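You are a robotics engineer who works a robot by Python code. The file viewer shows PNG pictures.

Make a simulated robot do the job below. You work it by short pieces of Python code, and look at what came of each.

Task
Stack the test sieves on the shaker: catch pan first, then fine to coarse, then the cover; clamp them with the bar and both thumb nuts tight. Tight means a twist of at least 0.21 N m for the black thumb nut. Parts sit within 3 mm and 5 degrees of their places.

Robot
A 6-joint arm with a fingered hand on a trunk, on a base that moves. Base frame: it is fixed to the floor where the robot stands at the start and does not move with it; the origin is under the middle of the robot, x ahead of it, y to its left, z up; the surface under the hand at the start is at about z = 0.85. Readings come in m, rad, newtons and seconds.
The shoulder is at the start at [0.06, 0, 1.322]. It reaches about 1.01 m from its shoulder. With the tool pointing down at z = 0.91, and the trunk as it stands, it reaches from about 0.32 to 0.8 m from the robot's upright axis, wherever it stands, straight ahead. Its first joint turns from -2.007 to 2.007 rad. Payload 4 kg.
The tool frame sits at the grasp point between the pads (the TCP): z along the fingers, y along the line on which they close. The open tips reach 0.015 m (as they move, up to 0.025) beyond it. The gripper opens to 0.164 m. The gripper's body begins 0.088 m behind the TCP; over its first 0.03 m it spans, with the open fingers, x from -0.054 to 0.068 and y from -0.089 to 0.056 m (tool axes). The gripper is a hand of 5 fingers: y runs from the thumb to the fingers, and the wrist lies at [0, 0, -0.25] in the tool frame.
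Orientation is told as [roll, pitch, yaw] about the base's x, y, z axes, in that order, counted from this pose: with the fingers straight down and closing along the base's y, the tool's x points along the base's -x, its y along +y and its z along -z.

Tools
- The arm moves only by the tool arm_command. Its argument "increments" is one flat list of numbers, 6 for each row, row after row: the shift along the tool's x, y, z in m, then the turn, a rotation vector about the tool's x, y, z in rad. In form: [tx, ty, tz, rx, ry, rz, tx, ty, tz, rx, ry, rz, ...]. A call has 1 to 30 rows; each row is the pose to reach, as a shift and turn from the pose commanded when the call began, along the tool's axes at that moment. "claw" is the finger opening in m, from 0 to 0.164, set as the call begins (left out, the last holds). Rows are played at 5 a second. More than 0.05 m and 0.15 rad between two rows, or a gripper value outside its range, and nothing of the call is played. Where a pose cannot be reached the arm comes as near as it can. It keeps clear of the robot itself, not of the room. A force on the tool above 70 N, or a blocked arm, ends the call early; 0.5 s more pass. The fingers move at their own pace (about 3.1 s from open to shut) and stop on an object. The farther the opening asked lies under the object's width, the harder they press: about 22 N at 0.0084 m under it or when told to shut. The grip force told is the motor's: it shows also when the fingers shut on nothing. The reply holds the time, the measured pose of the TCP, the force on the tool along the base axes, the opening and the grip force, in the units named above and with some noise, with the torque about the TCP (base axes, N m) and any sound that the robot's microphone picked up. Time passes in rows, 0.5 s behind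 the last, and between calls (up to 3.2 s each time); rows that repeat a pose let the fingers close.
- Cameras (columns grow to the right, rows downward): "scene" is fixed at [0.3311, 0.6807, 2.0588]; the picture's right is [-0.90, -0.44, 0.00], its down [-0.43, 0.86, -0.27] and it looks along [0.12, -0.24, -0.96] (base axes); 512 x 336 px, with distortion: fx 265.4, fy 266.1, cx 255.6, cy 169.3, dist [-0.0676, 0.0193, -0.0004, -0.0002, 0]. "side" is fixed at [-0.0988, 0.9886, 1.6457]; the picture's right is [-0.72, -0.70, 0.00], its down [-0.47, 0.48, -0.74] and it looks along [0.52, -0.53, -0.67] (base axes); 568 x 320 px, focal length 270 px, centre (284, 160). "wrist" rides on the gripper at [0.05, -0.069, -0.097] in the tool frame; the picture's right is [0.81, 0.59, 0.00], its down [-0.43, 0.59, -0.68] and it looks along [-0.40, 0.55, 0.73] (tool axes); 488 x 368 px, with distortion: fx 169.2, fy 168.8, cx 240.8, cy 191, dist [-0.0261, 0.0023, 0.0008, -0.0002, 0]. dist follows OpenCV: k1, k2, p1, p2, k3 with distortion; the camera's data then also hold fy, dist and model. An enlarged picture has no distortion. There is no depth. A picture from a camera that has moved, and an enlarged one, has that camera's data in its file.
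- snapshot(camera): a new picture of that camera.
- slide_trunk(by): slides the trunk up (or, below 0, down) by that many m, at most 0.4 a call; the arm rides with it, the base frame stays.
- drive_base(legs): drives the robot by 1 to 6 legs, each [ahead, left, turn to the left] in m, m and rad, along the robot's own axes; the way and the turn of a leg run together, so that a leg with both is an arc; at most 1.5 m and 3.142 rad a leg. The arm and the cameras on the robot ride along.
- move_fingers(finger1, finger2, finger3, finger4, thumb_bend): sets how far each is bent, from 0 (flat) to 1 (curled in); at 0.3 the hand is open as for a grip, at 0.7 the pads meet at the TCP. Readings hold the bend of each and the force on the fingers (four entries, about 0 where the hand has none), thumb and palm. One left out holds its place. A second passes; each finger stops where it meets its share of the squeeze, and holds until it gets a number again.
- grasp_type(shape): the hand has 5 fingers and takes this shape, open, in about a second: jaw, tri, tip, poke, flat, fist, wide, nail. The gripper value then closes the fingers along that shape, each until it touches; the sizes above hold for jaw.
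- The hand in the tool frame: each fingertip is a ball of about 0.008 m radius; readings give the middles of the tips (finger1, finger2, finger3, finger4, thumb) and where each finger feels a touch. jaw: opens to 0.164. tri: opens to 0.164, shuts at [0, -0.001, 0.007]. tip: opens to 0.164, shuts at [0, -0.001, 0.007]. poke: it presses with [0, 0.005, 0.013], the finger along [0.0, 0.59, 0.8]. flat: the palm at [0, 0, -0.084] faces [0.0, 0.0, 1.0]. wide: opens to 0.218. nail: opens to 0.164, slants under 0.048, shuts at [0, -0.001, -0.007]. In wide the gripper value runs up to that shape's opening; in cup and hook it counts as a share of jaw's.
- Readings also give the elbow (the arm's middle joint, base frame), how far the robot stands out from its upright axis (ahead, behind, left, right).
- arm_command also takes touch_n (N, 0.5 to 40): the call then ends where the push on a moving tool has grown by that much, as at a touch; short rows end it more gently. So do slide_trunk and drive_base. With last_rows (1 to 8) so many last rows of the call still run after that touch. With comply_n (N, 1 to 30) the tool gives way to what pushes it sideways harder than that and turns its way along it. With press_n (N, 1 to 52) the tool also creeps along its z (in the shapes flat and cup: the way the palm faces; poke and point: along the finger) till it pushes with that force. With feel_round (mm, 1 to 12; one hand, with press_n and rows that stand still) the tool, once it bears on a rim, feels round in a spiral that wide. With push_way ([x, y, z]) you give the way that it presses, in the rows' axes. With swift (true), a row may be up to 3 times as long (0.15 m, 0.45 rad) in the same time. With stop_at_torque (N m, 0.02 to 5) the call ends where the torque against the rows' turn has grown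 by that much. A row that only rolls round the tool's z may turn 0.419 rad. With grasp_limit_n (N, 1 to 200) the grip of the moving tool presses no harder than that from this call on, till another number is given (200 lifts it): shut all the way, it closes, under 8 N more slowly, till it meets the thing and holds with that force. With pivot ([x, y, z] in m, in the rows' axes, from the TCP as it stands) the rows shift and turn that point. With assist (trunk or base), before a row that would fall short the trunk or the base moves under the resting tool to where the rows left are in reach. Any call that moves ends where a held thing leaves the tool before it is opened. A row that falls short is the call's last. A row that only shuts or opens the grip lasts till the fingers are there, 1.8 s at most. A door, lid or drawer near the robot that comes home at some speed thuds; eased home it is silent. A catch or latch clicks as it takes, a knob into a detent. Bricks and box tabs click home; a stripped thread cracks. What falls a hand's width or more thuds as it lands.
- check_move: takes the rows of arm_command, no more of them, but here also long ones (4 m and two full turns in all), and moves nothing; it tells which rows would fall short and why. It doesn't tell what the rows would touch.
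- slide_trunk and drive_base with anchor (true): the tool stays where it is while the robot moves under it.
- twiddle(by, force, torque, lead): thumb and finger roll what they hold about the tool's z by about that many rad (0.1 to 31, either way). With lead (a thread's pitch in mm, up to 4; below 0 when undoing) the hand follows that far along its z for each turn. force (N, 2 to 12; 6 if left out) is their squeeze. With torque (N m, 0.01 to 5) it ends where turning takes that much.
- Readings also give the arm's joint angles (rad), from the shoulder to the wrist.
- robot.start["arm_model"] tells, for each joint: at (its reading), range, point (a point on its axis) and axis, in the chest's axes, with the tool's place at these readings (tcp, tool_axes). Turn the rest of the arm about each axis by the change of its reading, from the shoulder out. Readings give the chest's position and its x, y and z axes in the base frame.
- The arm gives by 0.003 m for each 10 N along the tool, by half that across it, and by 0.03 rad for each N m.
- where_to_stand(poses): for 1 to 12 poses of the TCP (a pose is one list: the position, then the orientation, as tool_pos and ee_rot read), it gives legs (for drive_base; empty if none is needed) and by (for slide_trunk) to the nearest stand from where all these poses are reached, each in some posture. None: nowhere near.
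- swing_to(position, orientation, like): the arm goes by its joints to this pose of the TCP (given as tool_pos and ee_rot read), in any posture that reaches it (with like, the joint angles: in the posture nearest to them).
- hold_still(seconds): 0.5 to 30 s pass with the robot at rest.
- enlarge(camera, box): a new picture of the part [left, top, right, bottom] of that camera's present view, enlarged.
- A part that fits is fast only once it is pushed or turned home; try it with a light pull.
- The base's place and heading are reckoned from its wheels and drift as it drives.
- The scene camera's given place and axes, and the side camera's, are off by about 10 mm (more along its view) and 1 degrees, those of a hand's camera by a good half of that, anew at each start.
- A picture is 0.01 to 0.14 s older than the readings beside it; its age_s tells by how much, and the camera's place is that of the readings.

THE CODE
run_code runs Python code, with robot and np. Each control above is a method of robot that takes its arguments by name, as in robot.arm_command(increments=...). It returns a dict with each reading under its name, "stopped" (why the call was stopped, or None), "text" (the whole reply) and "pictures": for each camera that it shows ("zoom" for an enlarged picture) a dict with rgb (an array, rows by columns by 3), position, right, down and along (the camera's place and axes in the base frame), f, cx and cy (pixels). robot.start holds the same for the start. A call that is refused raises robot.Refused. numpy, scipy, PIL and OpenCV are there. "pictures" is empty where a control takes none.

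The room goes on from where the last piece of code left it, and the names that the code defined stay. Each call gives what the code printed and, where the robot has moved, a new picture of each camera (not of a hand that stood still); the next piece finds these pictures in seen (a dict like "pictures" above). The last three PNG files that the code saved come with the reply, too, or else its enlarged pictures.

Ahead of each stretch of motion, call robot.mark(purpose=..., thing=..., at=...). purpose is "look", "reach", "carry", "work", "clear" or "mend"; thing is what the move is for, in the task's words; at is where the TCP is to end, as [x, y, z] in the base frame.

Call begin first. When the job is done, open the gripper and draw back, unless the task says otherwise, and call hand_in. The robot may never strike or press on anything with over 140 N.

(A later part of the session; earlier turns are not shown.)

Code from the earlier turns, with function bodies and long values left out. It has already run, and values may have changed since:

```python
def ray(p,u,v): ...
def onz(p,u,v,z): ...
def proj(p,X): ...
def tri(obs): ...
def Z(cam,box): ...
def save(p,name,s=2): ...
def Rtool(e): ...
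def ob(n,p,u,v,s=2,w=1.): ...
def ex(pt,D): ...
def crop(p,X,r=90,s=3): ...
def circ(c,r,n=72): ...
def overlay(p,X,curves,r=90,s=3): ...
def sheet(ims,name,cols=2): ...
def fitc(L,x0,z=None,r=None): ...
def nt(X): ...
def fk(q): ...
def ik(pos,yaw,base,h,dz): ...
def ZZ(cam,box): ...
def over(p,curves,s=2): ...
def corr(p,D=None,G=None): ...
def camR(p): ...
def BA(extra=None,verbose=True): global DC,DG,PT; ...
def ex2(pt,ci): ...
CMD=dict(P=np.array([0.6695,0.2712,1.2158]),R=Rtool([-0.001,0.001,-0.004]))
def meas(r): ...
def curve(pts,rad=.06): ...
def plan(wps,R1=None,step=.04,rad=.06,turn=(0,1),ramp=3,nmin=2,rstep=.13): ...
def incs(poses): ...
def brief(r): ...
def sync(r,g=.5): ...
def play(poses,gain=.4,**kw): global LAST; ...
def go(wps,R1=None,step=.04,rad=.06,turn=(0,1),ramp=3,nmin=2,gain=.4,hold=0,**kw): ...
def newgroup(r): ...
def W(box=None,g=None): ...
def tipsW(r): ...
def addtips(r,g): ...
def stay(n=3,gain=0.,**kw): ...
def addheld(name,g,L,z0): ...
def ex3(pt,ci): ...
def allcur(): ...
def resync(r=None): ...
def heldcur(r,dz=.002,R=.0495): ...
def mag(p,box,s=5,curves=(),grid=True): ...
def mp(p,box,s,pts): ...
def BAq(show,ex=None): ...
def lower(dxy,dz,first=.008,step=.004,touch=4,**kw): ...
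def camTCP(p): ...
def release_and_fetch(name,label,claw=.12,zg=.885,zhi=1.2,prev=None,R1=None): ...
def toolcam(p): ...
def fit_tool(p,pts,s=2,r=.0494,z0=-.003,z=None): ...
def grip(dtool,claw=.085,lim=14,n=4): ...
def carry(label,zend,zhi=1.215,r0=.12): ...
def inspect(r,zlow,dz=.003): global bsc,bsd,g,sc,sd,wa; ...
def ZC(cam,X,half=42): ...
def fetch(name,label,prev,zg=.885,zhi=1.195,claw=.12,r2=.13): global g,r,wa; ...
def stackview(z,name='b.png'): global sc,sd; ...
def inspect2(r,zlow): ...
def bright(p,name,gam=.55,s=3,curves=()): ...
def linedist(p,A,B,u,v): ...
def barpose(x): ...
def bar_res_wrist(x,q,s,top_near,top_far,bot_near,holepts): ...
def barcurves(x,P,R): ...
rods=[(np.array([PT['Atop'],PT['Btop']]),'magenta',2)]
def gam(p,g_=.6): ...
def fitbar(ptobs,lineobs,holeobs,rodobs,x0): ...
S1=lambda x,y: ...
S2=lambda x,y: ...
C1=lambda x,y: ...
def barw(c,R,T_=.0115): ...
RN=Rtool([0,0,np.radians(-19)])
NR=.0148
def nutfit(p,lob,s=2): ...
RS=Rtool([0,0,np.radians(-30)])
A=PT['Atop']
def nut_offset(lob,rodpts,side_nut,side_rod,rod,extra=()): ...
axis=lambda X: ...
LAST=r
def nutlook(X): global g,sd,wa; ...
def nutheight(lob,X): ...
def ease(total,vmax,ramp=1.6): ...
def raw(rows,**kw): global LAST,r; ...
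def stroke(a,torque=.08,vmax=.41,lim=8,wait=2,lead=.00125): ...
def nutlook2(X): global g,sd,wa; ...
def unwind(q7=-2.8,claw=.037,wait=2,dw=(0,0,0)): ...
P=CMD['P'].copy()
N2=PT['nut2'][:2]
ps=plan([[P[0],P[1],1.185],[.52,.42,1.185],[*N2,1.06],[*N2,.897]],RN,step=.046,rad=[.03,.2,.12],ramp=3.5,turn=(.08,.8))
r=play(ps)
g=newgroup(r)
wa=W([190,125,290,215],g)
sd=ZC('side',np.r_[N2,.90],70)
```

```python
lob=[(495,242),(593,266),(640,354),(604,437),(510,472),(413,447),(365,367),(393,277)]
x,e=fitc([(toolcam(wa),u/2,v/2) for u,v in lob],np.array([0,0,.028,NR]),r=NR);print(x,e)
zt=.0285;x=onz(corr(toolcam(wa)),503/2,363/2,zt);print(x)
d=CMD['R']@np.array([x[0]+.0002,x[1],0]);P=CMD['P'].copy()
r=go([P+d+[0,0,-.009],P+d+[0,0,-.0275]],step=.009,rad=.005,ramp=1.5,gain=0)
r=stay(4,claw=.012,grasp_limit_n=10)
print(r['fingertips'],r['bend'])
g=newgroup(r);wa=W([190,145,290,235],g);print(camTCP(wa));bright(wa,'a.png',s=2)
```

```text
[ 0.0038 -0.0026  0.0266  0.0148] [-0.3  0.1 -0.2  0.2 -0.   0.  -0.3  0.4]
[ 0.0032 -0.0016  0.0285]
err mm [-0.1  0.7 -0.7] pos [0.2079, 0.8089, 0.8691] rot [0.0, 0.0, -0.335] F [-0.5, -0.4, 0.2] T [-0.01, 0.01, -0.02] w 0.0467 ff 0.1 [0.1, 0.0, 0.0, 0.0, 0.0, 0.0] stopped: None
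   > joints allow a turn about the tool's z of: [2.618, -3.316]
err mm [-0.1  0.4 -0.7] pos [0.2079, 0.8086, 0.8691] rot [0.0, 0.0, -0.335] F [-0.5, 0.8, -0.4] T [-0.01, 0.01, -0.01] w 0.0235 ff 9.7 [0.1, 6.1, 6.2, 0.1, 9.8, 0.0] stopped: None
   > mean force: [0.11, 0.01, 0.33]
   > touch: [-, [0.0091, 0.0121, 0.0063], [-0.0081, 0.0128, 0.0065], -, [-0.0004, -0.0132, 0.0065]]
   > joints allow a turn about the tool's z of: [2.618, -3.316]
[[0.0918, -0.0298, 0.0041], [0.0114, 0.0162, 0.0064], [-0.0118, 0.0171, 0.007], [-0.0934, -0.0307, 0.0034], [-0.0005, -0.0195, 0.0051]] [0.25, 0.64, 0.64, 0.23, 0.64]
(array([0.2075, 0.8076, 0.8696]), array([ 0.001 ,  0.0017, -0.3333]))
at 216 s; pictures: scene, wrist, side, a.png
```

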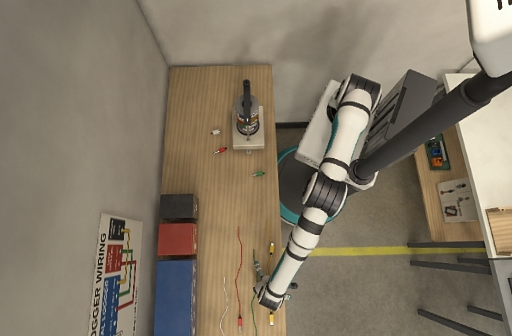

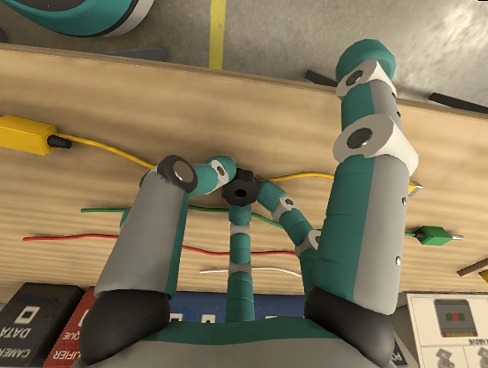

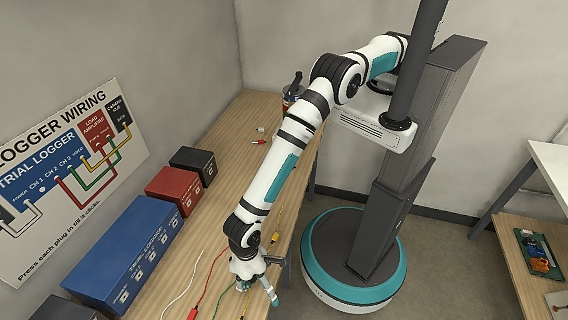

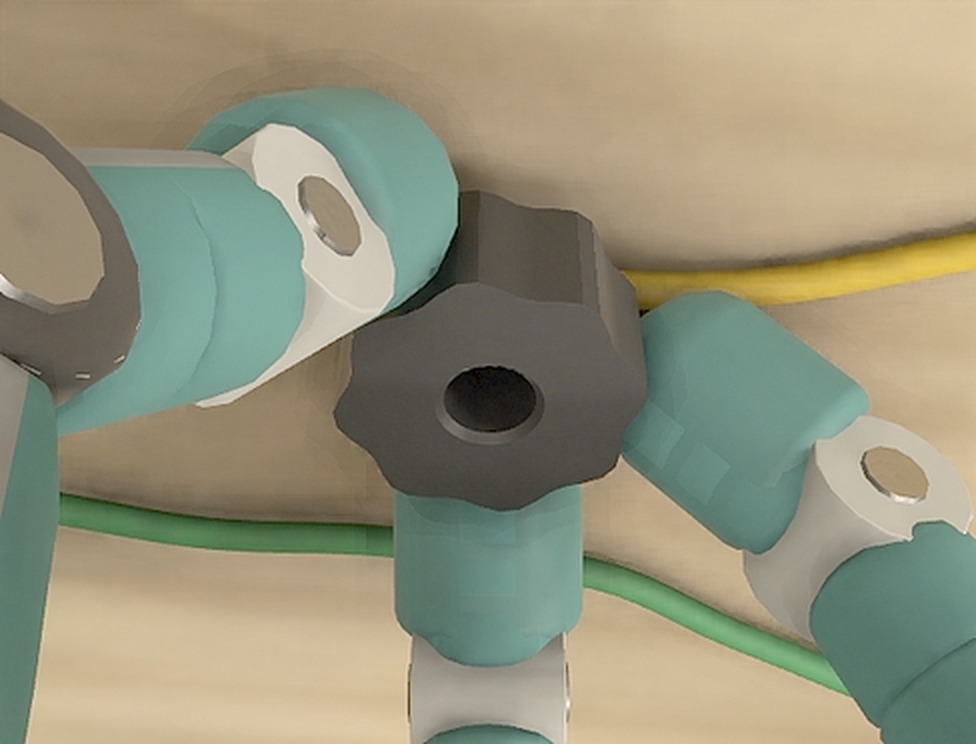

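```python
xn=nutfit(wa,[(472,283),(590,306),(648,396),(612,470),(515,511),(398,488),(334,417),(356,335)])
B=PT['Btop'];T=B[:2]-(RS@xn)[:2]+[-.0003,-.0003]
robot.mark(purpose='carry',thing='second thumb nut',at=[*T,1.138])
P=CMD['P'].copy()
ps=plan([[P[0],P[1],1.02],[.44,.52,1.18],[*T,1.18],[*T,1.148]],RS,rad=[.1,.15,.028],step=.043,ramp=3.5,turn=(.2,.9))
print(len(ps));r=play(ps)
print(r['fingertips'],r['bend'])
g=newgroup(r);wa=W([190,125,290,225],g);print(camTCP(wa));bright(wa,'a.png',s=2,curves=rods)
sd=ZC('side',B+[0,0,.01],47)
mag(gam(sd),(224,100,344,220),8,axis(B)).save('b.png')
```

```text
nut top in tool [-0.0003  0.0009  0.0002  0.0148] [-0.1  0.1 -0.  -0.   0.1 -0.2  0.1  0.1]
22
err mm [-0.3  1.7 -0.6] pos [0.5581, 0.2705, 1.1474] rot [-0.002, 0.002, -0.522] F [0.2, 0.3, 0.4] T [0.01, 0.0, 0.01] w 0.0236 ff 10.4 [0.1, 5.4, 5.8, 0.0, 8.3, 0.0] stopped: None
   > touch: [-, [0.0088, 0.0115, 0.0055], [-0.0081, 0.0126, 0.0073], -, [-0.0004, -0.0131, 0.0061]]
   > joints allow a turn about the tool's z of: [3.665, -2.269]
[[0.0889, -0.0293, 0.0047], [0.0114, 0.0162, 0.0064], [-0.0118, 0.0171, 0.007], [-0.0889, -0.0292, 0.005], [-0.0001, -0.0181, 0.0064]] [0.27, 0.64, 0.64, 0.27, 0.64]
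(array([0.5579, 0.2687, 1.1466]), array([-0.0022,  0.0006, -0.5201]))
at 221 s; pictures: scene, wrist, side, a.png, b.png
```

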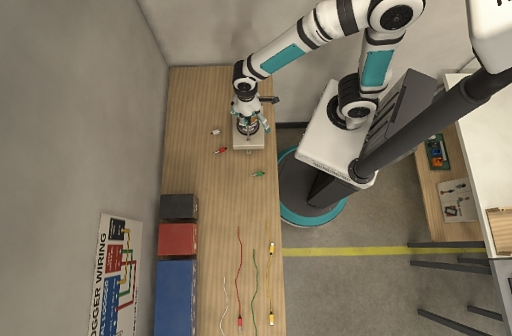

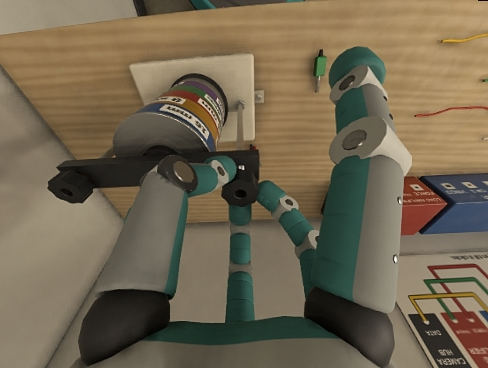

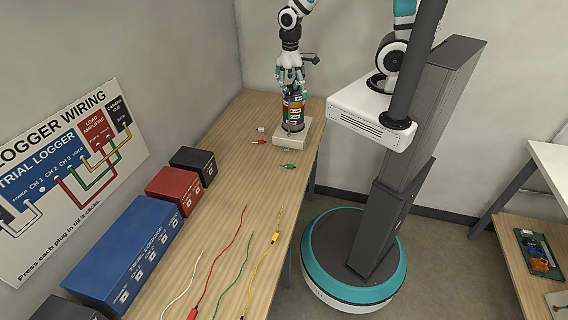

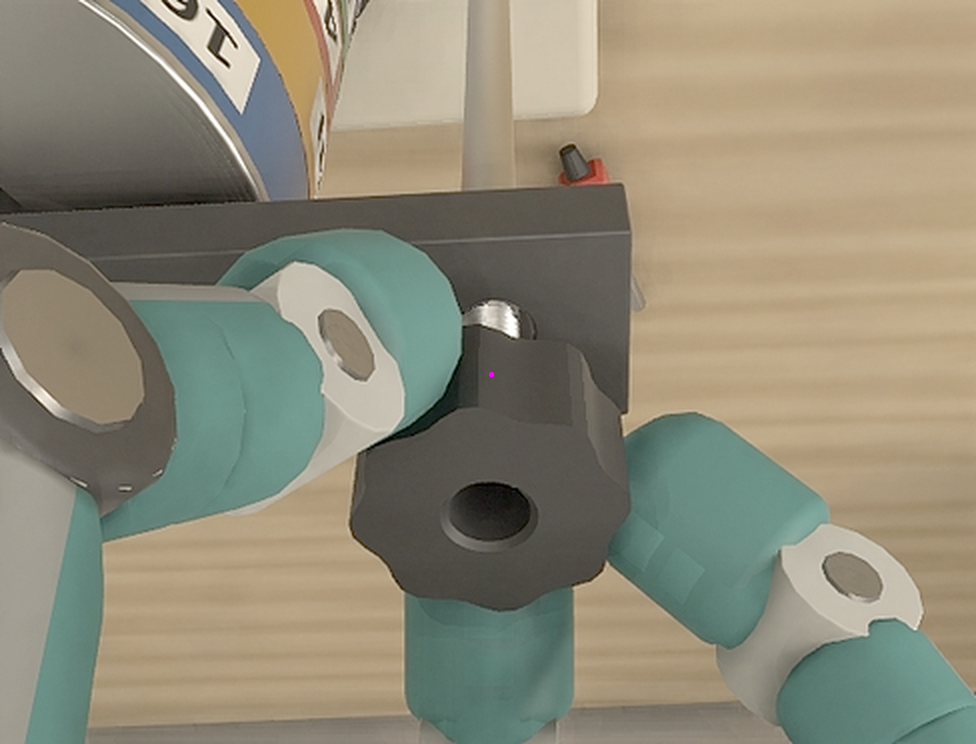

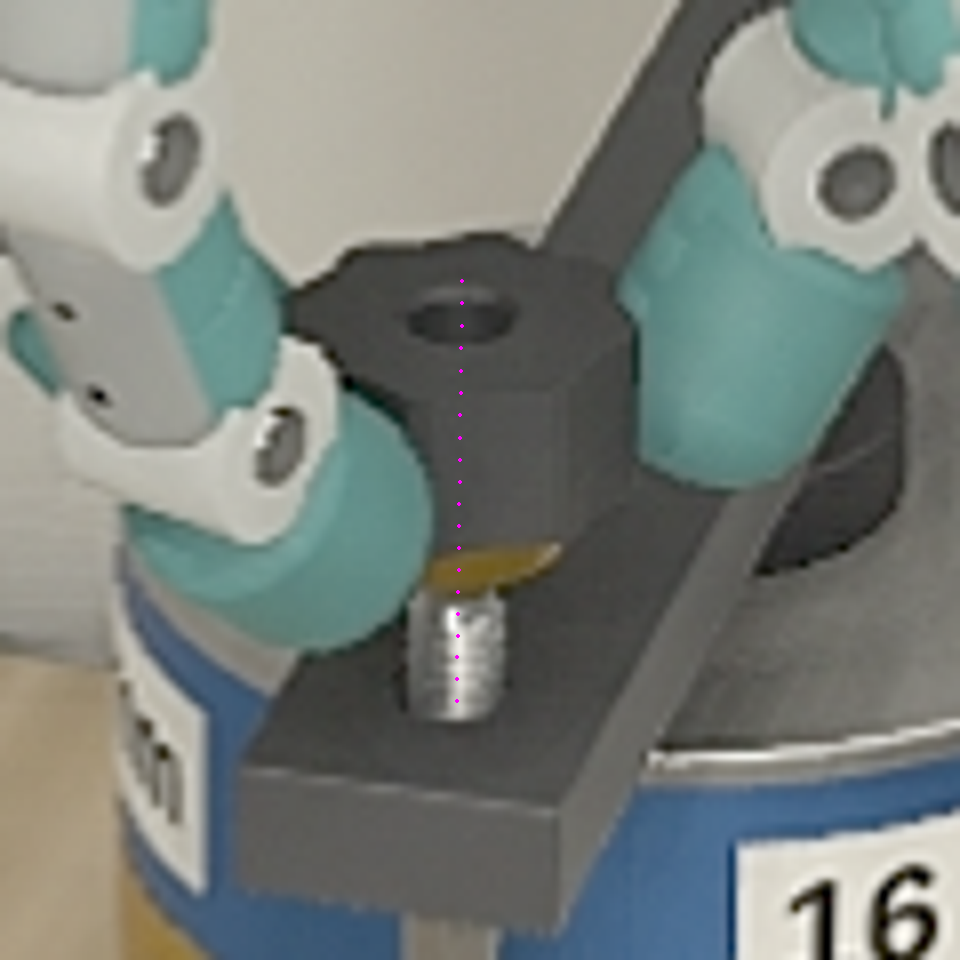

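```python
d=nut_offset([(470,407),(577,425),(630,505),(600,572),(512,610),(412,593),(350,527),(367,447)],[(463,180),(515,180),(468,5),(510,5)],(224+460/8,100+316/8),(224+455/8,100+680/8),B)
r=lower([-.0002,.0002],.016,first=.003,step=.0025,touch=2.5)
g=newgroup(r);wa=W([190,125,290,225],g);print(camTCP(wa));bright(wa,'a.png',s=2,curves=rods)
sd=ZC('side',B+[0,0,.01],47)
mag(gam(sd),(224,100,344,220),8,axis(B)).save('b.png')
```

```text
nut top in tool [-0.0003  0.0007 -0.0001  0.0148] [-0.4  0.1 -0.   0.1  0.1 -0.2 -0.1  0.4]
nut by wrist pose [0.5585 0.2692 1.1467] by reading [0.5587 0.2709 1.1475]
wrist [ 0.3936 -0.9183  0.    ] 0.3897932845563784 0.18335664928805295 side [-0.7395 -0.6732  0.    ] -0.17617887366311838 -0.1430549356006822
move mm [ 0.1794 -0.1479]
err mm [ 0.8 -0.3  5.4] pos [0.5589, 0.2694, 1.1372] rot [-0.003, 0.002, -0.52] F [-0.8, -0.4, -0.4] T [-0.02, 0.0, 0.02] w 0.0243 ff 9.9 [0.1, 5.8, 6.4, 0.0, 9.4, 0.1] stopped: stopped in row 7: the force on the tool changed by as much as was asked; the commanded pose now lies on the row's line, as far along as the tool got
   > touch: [-, [0.0082, 0.012, 0.0067], [-0.0086, 0.0129, 0.0057], -, [-0.0007, -0.0136, 0.006]]
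   > joints allow a turn about the tool's z of: [3.665, -2.269]
   > stopped in row 7: the force on the tool changed by as much as was asked; the commanded pose now lies on the row's line, as far along as the tool got
(array([0.5587, 0.2702, 1.1367]), array([-0.0027,  0.0024, -0.5186]))
at 223 s; pictures: scene, wrist, side, a.png, b.png
```

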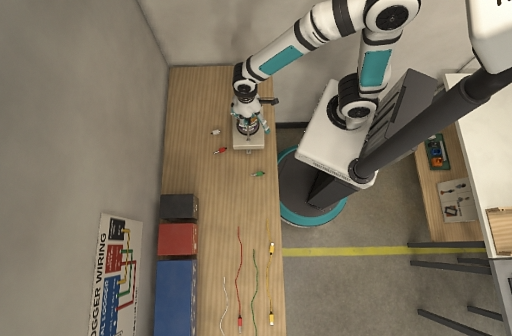

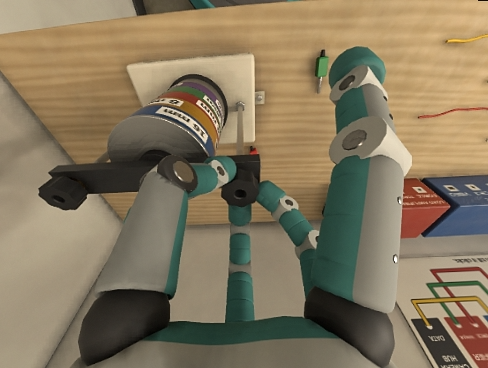

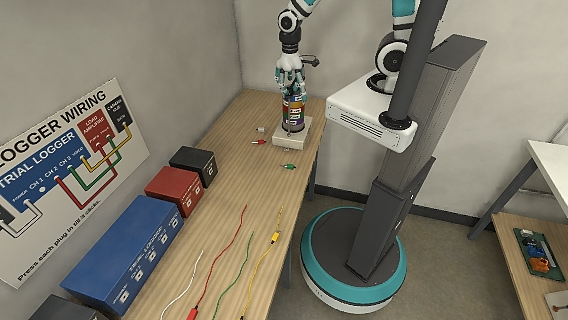

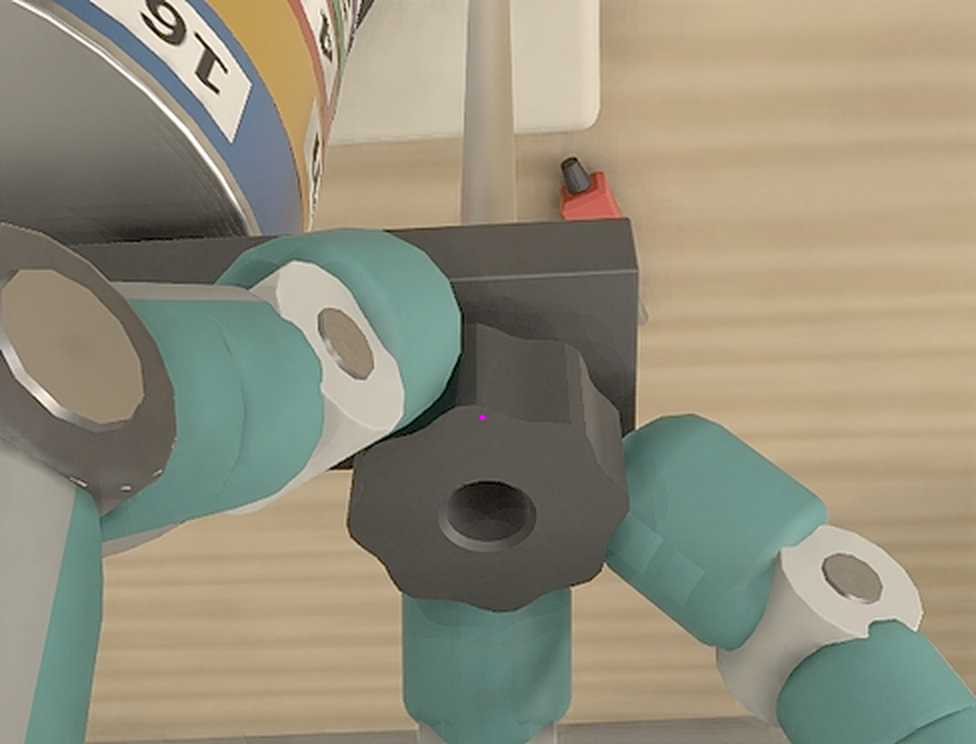

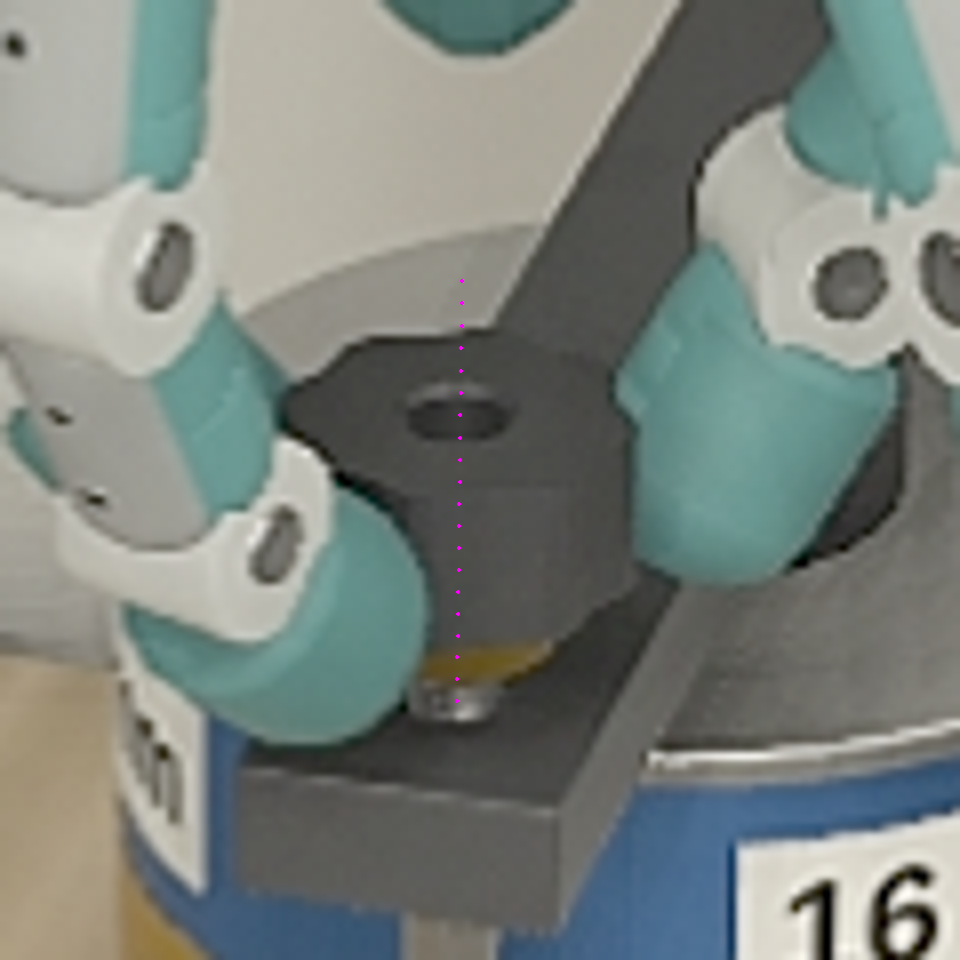

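```python
robot.mark(purpose='work',thing='second thumb nut',at=[.559,.2697,1.132])
a=2.8-LAST['joint angles'][6];TURN=a
raw([[0,0,0,0,0,x] for x in ease(a,.3)],press_n=2,stop_at_torque=.1)
sd=ZC('side',B+[0,0,.01],47);mag(gam(sd),(224,100,344,220),8,axis(B)).save('b.png');print(a)
```

```text
t 226.3 q7 2.805 pos [0.5597, 0.2703, 1.1364] rot [-0.004, 0.001, 2.305] F [1.6, 2.4, 1.5] T [0.04, -0.02, 0.03] w 0.0242 ff 9.8 [0.1, 5.5, 6.2, 0.0, 10.6, 0.0] stopped: None
   > touch: [-, [0.0082, 0.0116, 0.0058], [-0.008, 0.013, 0.0058], -, [-0.0001, -0.0149, 0.0063]]
   > joints allow a turn about the tool's z of: [0.175, -5.76]
3.4509999999999996
at 226 s; pictures: scene, wrist, side, b.png
```

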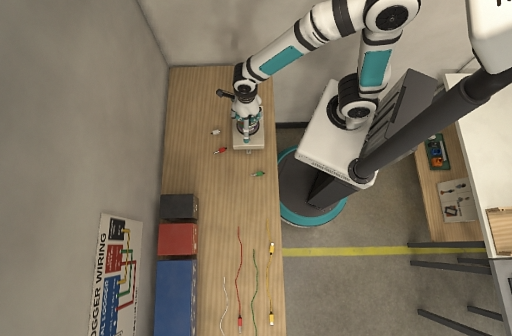

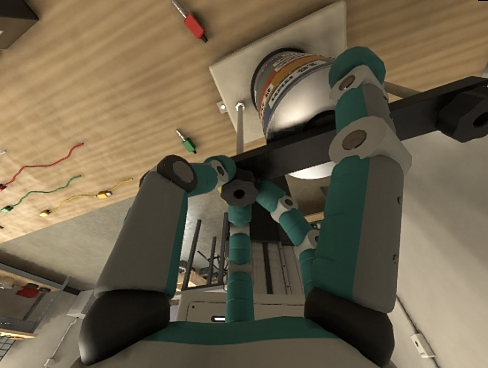

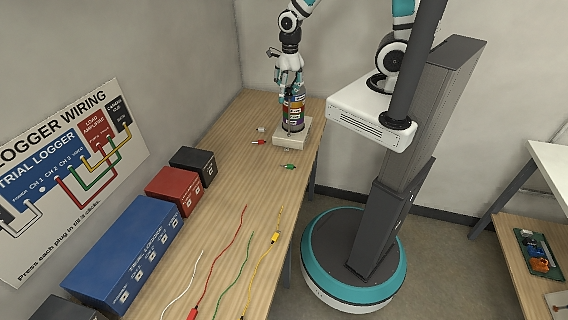

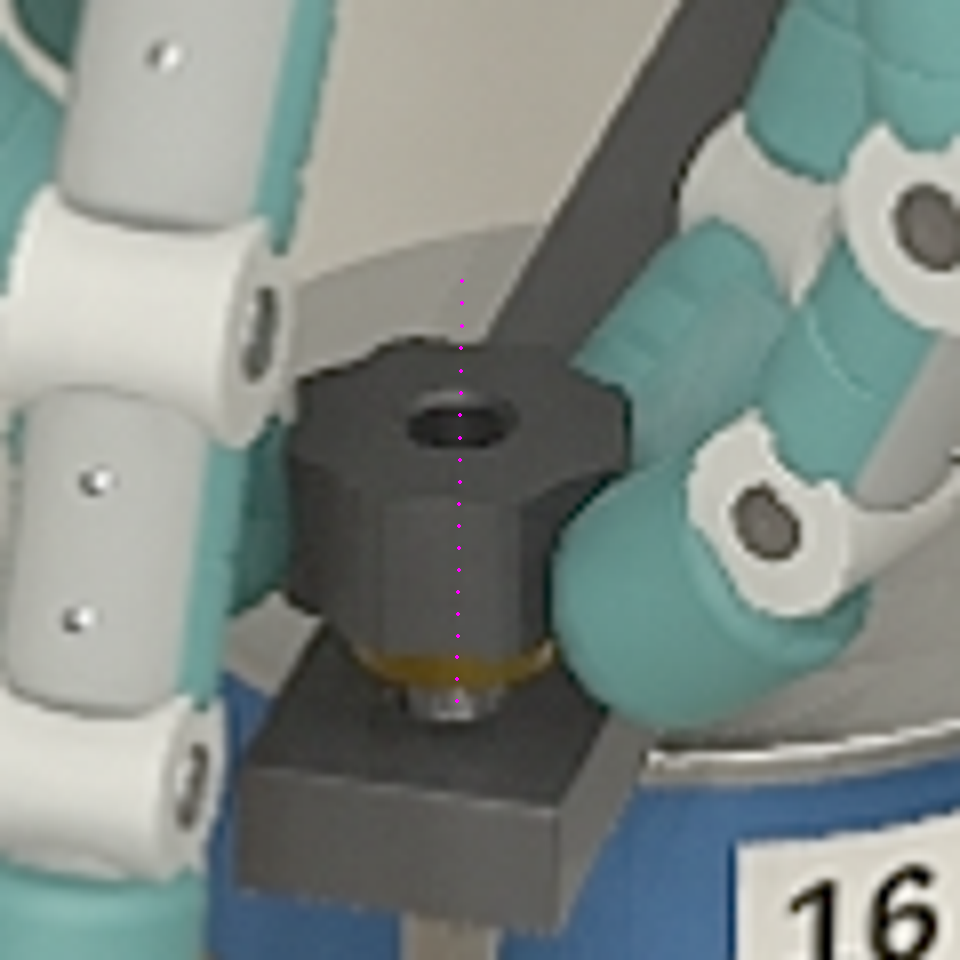

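```python
for i in range(3):
    unwind(dw=(.0003,.0003,.0004) if i==0 else (0,0,0));stroke(5.6);TURN+=5.6
    if r['stopped']: break
print(TURN);nutlook2(B)
```

```text
t 231.0 q7 -2.808 pos [0.5592, 0.2702, 1.1363] rot [0.004, 0.0, 1.634] F [1.3, -0.3, -0.7] T [-0.02, -0.03, 0.0] w 0.0376 ff 0.0 [0.0, 0.0, 0.0, 0.1, 0.0, 0.0] stopped: None
   > joints allow a turn about the tool's z of: [5.76, -0.175]
t 235.4 q7 2.787 pos [0.5591, 0.2704, 1.1349] rot [0.004, -0.008, 2.312] F [0.8, 1.2, 0.2] T [-0.02, 0.0, 0.02] w 0.0268 ff 7.7 [0.0, 2.9, 3.4, 0.1, 6.5, 0.0] stopped: None
   > touch: [-, [0.0074, 0.0115, 0.0062], [-0.0075, 0.0131, 0.0058], -, [-0.0005, -0.0133, 0.0058]]
   > joints allow a turn about the tool's z of: [0.175, -5.76]
t 240.0 q7 -2.786 pos [0.559, 0.2702, 1.1353] rot [0.002, 0.004, 1.618] F [-0.7, -0.1, -0.2] T [-0.01, 0.03, -0.03] w 0.0382 ff 0.0 [0.0, 0.0, 0.1, 0.0, 0.1, 0.0] stopped: None
   > joints allow a turn about the tool's z of: [5.76, -0.175]
t 244.4 q7 2.817 pos [0.559, 0.2694, 1.1331] rot [-0.001, 0.001, 2.299] F [-0.8, -2.0, -1.0] T [0.0, 0.03, 0.06] w 0.0252 ff 7.9 [0.0, 4.1, 5.4, 0.1, 7.0, 0.0] stopped: None
   > touch: [-, [0.0077, 0.0106, 0.0062], [-0.0087, 0.0119, 0.0064], -, [0.0, -0.0147, 0.0061]]
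   > joints allow a turn about the tool's z of: [0.175, -5.76]
t 249.1 q7 -2.813 pos [0.5594, 0.2704, 1.134] rot [0.006, -0.002, 1.636] F [-0.1, 1.7, -0.4] T [-0.03, 0.02, 0.0] w 0.0379 ff 0.0 [0.1, 0.1, 0.0, 0.1, 0.0, 0.0] stopped: None
   > joints allow a turn about the tool's z of: [5.76, -0.175]
t 253.5 q7 2.787 pos [0.5604, 0.2705, 1.1326] rot [0.001, -0.006, 2.314] F [2.0, 0.8, -0.8] T [0.03, -0.02, 0.03] w 0.0268 ff 8.3 [0.0, 2.6, 4.2, 0.0, 6.7, 0.0] stopped: None
   > touch: [-, [0.0078, 0.0114, 0.0056], [-0.0091, 0.0116, 0.0064], -, [-0.001, -0.0147, 0.0059]]
   > joints allow a turn about the tool's z of: [0.175, -5.76]
20.250999999999998
at 254 s; pictures: scene, wrist, side, b.png, a.png
```

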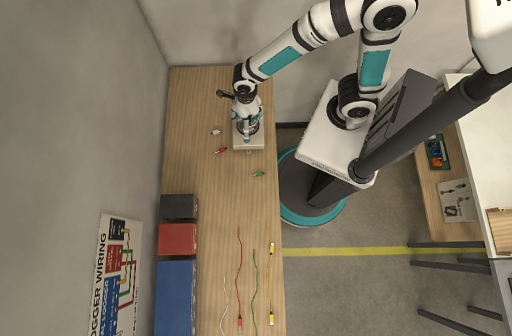

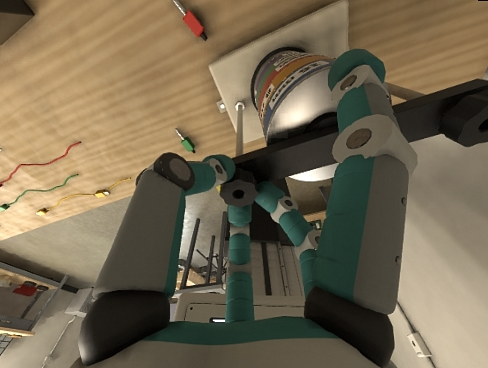

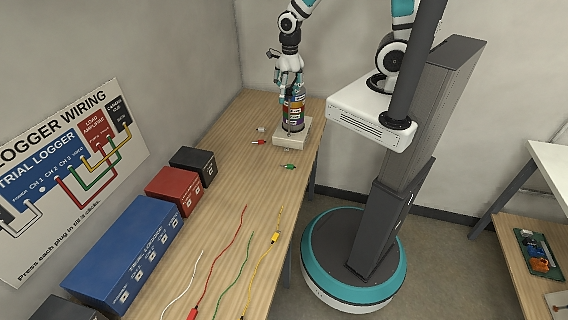

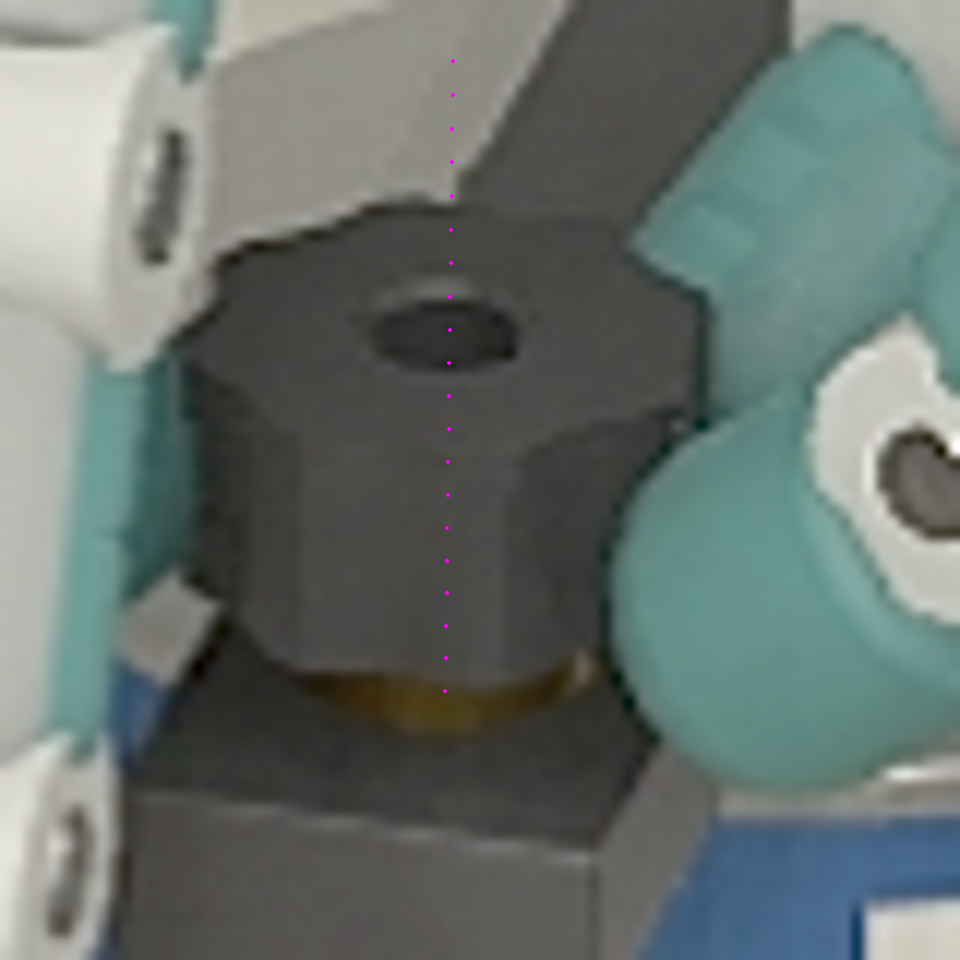

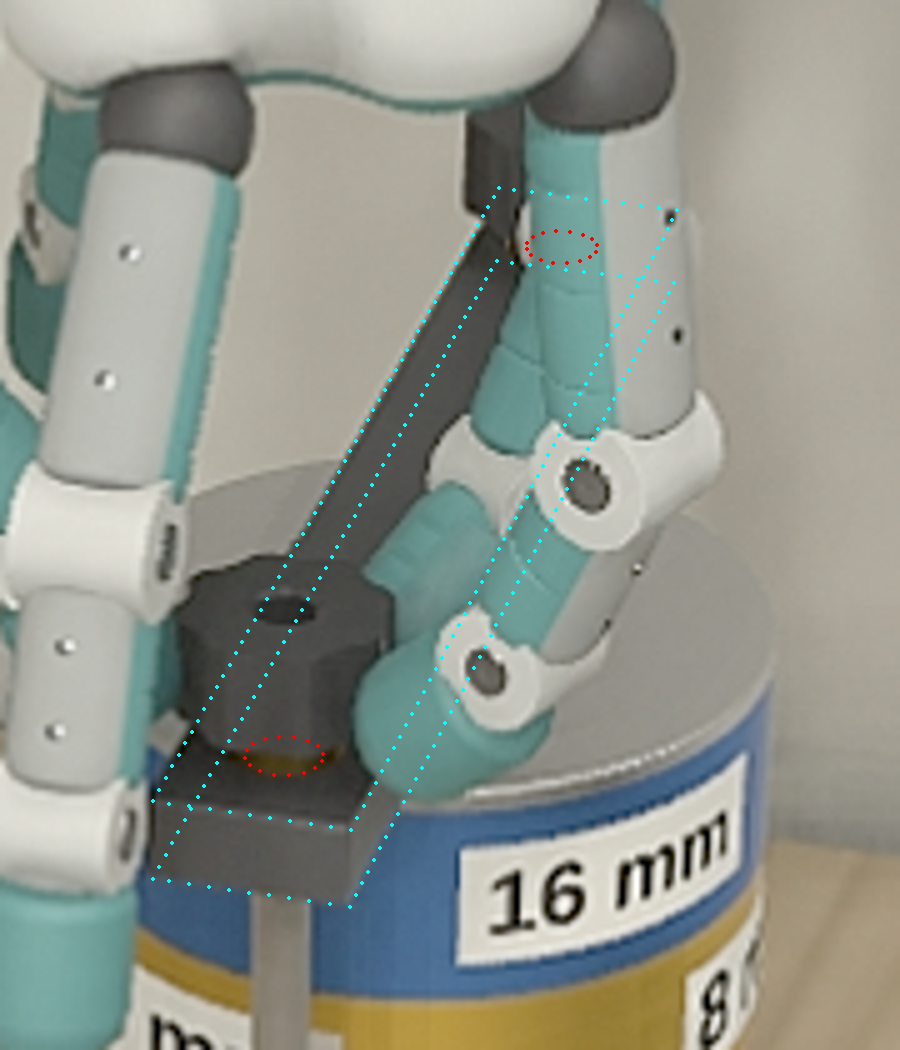

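```python
unwind()
ang=np.cumsum([.2,.38,.4,.4,.35,.25,.2]+[.15]*21);print(ang[-1])
q0=LAST['joint angles'][6]
raw([[0]*6]*2+[[0,0,x*.00125/2/np.pi,0,0,x] for x in ang],claw=.012,grasp_limit_n=16,stop_at_torque=.14)
print(LAST['joint angles'][6]-q0);nutlook2(B)
```

```text
t 258.2 q7 -2.789 pos [0.5602, 0.2705, 1.1326] rot [-0.002, 0.001, 1.623] F [0.0, 0.3, 0.1] T [-0.02, 0.03, 0.04] w 0.0361 ff 0.0 [0.1, 0.0, 0.1, 0.0, 0.0, 0.1] stopped: None
   > joints allow a turn about the tool's z of: [5.76, -0.175]
5.330000000000002
t 265.2 q7 2.534 pos [0.5593, 0.2691, 1.1308] rot [0.003, -0.004, 2.574] F [0.3, -2.1, 1.2] T [-0.02, -0.04, 0.07] w 0.0263 ff 16.0 [0.1, 5.7, 10.9, 0.0, 13.7, 0.0] stopped: None
   > touch: [-, [0.0078, 0.0113, 0.0048], [-0.0103, 0.0118, 0.0057], -, [-0.0008, -0.0151, 0.0067]]
   > joints allow a turn about the tool's z of: [0.349, -5.411]
5.323
at 265 s; pictures: scene, wrist, side, b.png, a.png
```

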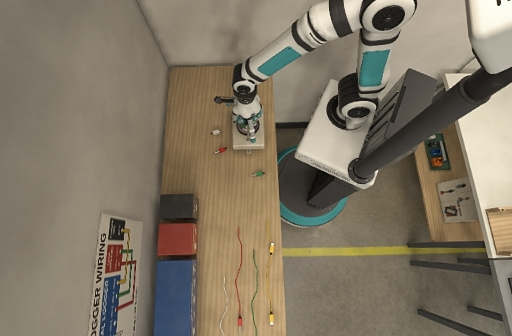

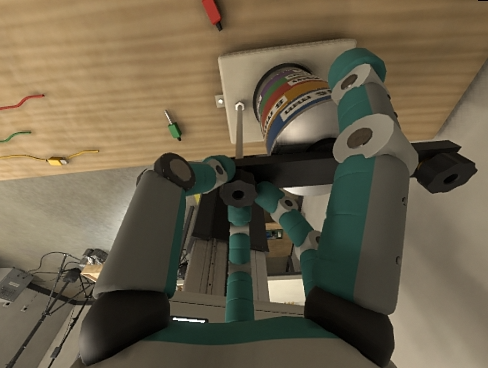

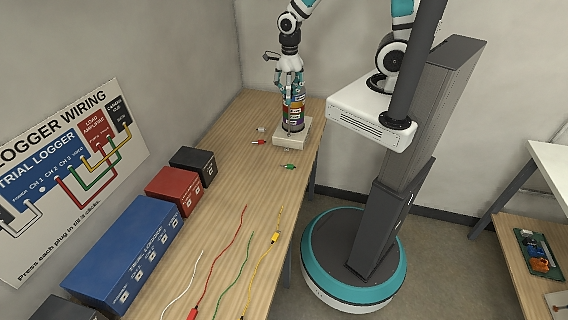

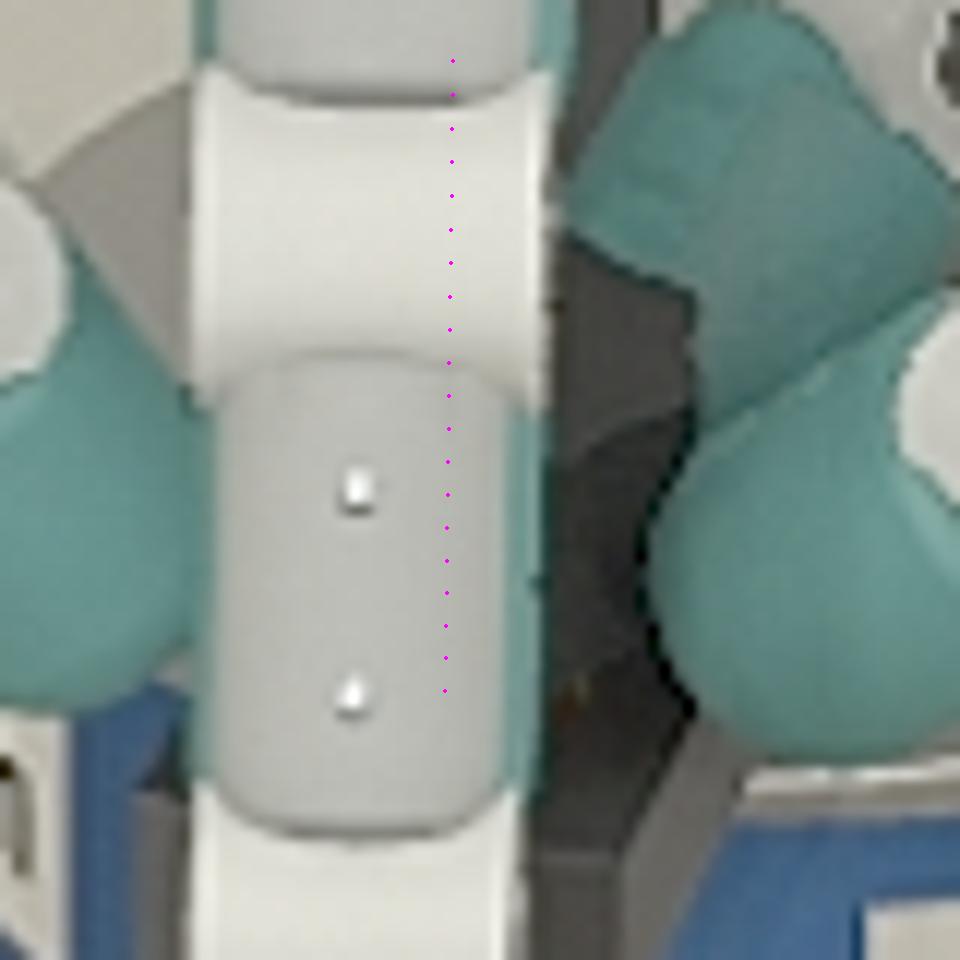

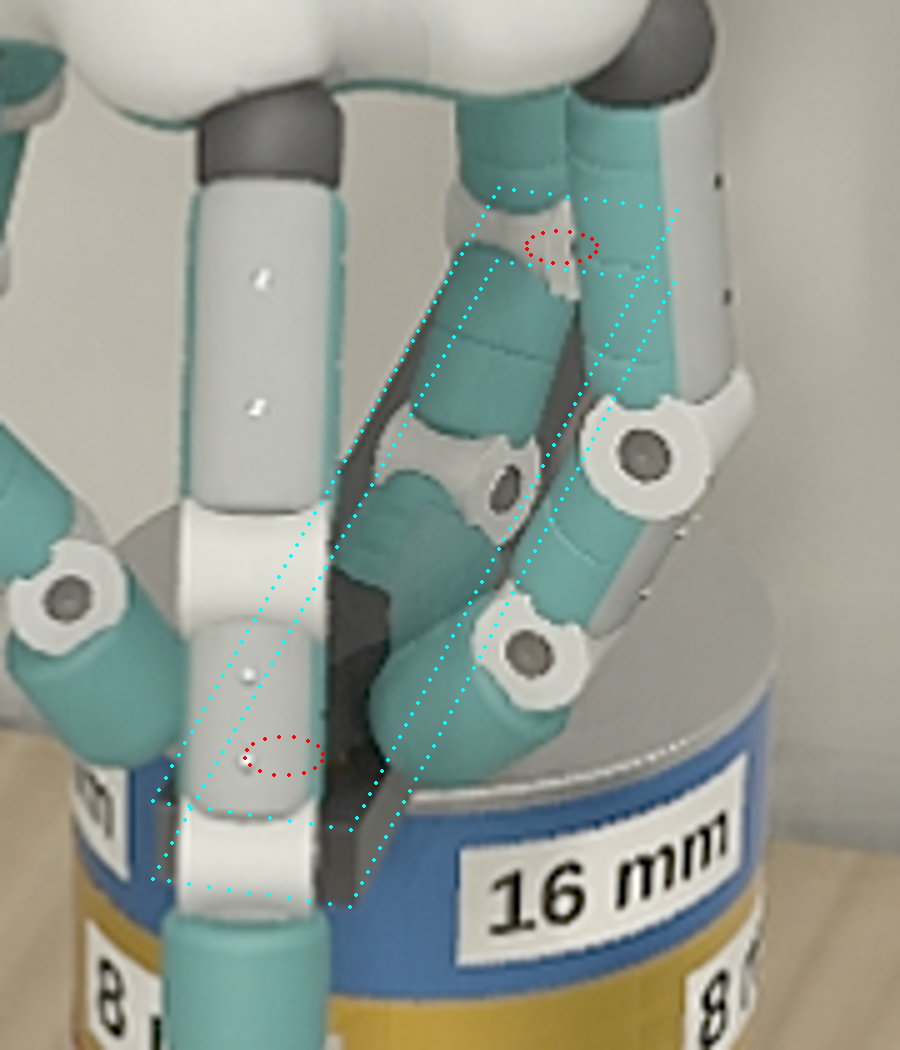

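```python
g=newgroup(r);wq0=W([190,145,290,235],g)
unwind(q7=-1.45)
g=newgroup(r);wq1=W([190,145,290,235],g)
sdq=ZC('side',B+[0,0,.01],47);mag(gam(sdq),(244,130,324,210),12,axis(B)).save('c.png')
ang=np.cumsum([.08]+[.15]*27);q0=LAST['joint angles'][6]
raw([[0]*6]*2+[[0,0,x*.00125/2/np.pi,0,0,x] for x in ang],claw=.012,grasp_limit_n=22,stop_at_torque=.26)
print(LAST['joint angles'][6]-q0);nutlook2(B)
wq2=W([190,145,290,235],g)
sheet([over(gam(w),[],1) for w in(wq0,wq1,wq2)],'b.png',3)
```

```text
t 269.1 q7 -1.443 pos [0.5592, 0.2685, 1.132] rot [-0.003, 0.006, 0.276] F [-0.2, 0.6, -0.7] T [-0.02, -0.04, 0.0] w 0.0365 ff 0.1 [0.1, 0.1, 0.0, 0.0, 0.1, 0.1] stopped: None
   > joints allow a turn about the tool's z of: [4.363, -1.571]
t 275.7 q7 1.585 pos [0.5596, 0.2706, 1.1311] rot [-0.001, -0.001, -2.757] F [-1.1, 1.3, -0.2] T [0.0, 0.0, 0.2] w 0.0226 ff 21.7 [0.0, 11.9, 11.8, 0.0, 20.0, 0.0] stopped: stopped in row 24: the torque grew by the amount asked; the commanded pose is now the measured one
   > touch: [-, [0.0081, 0.0104, 0.0063], [-0.0101, 0.0102, 0.0065], -, [-0.0011, -0.0142, 0.0061]]
   > joints allow a turn about the tool's z of: [1.396, -4.538]
   > stopped in row 24: the torque grew by the amount asked; the commanded pose is now the measured one
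3.028
at 276 s; pictures: scene, wrist, side, c.png, a.png, b.png
```

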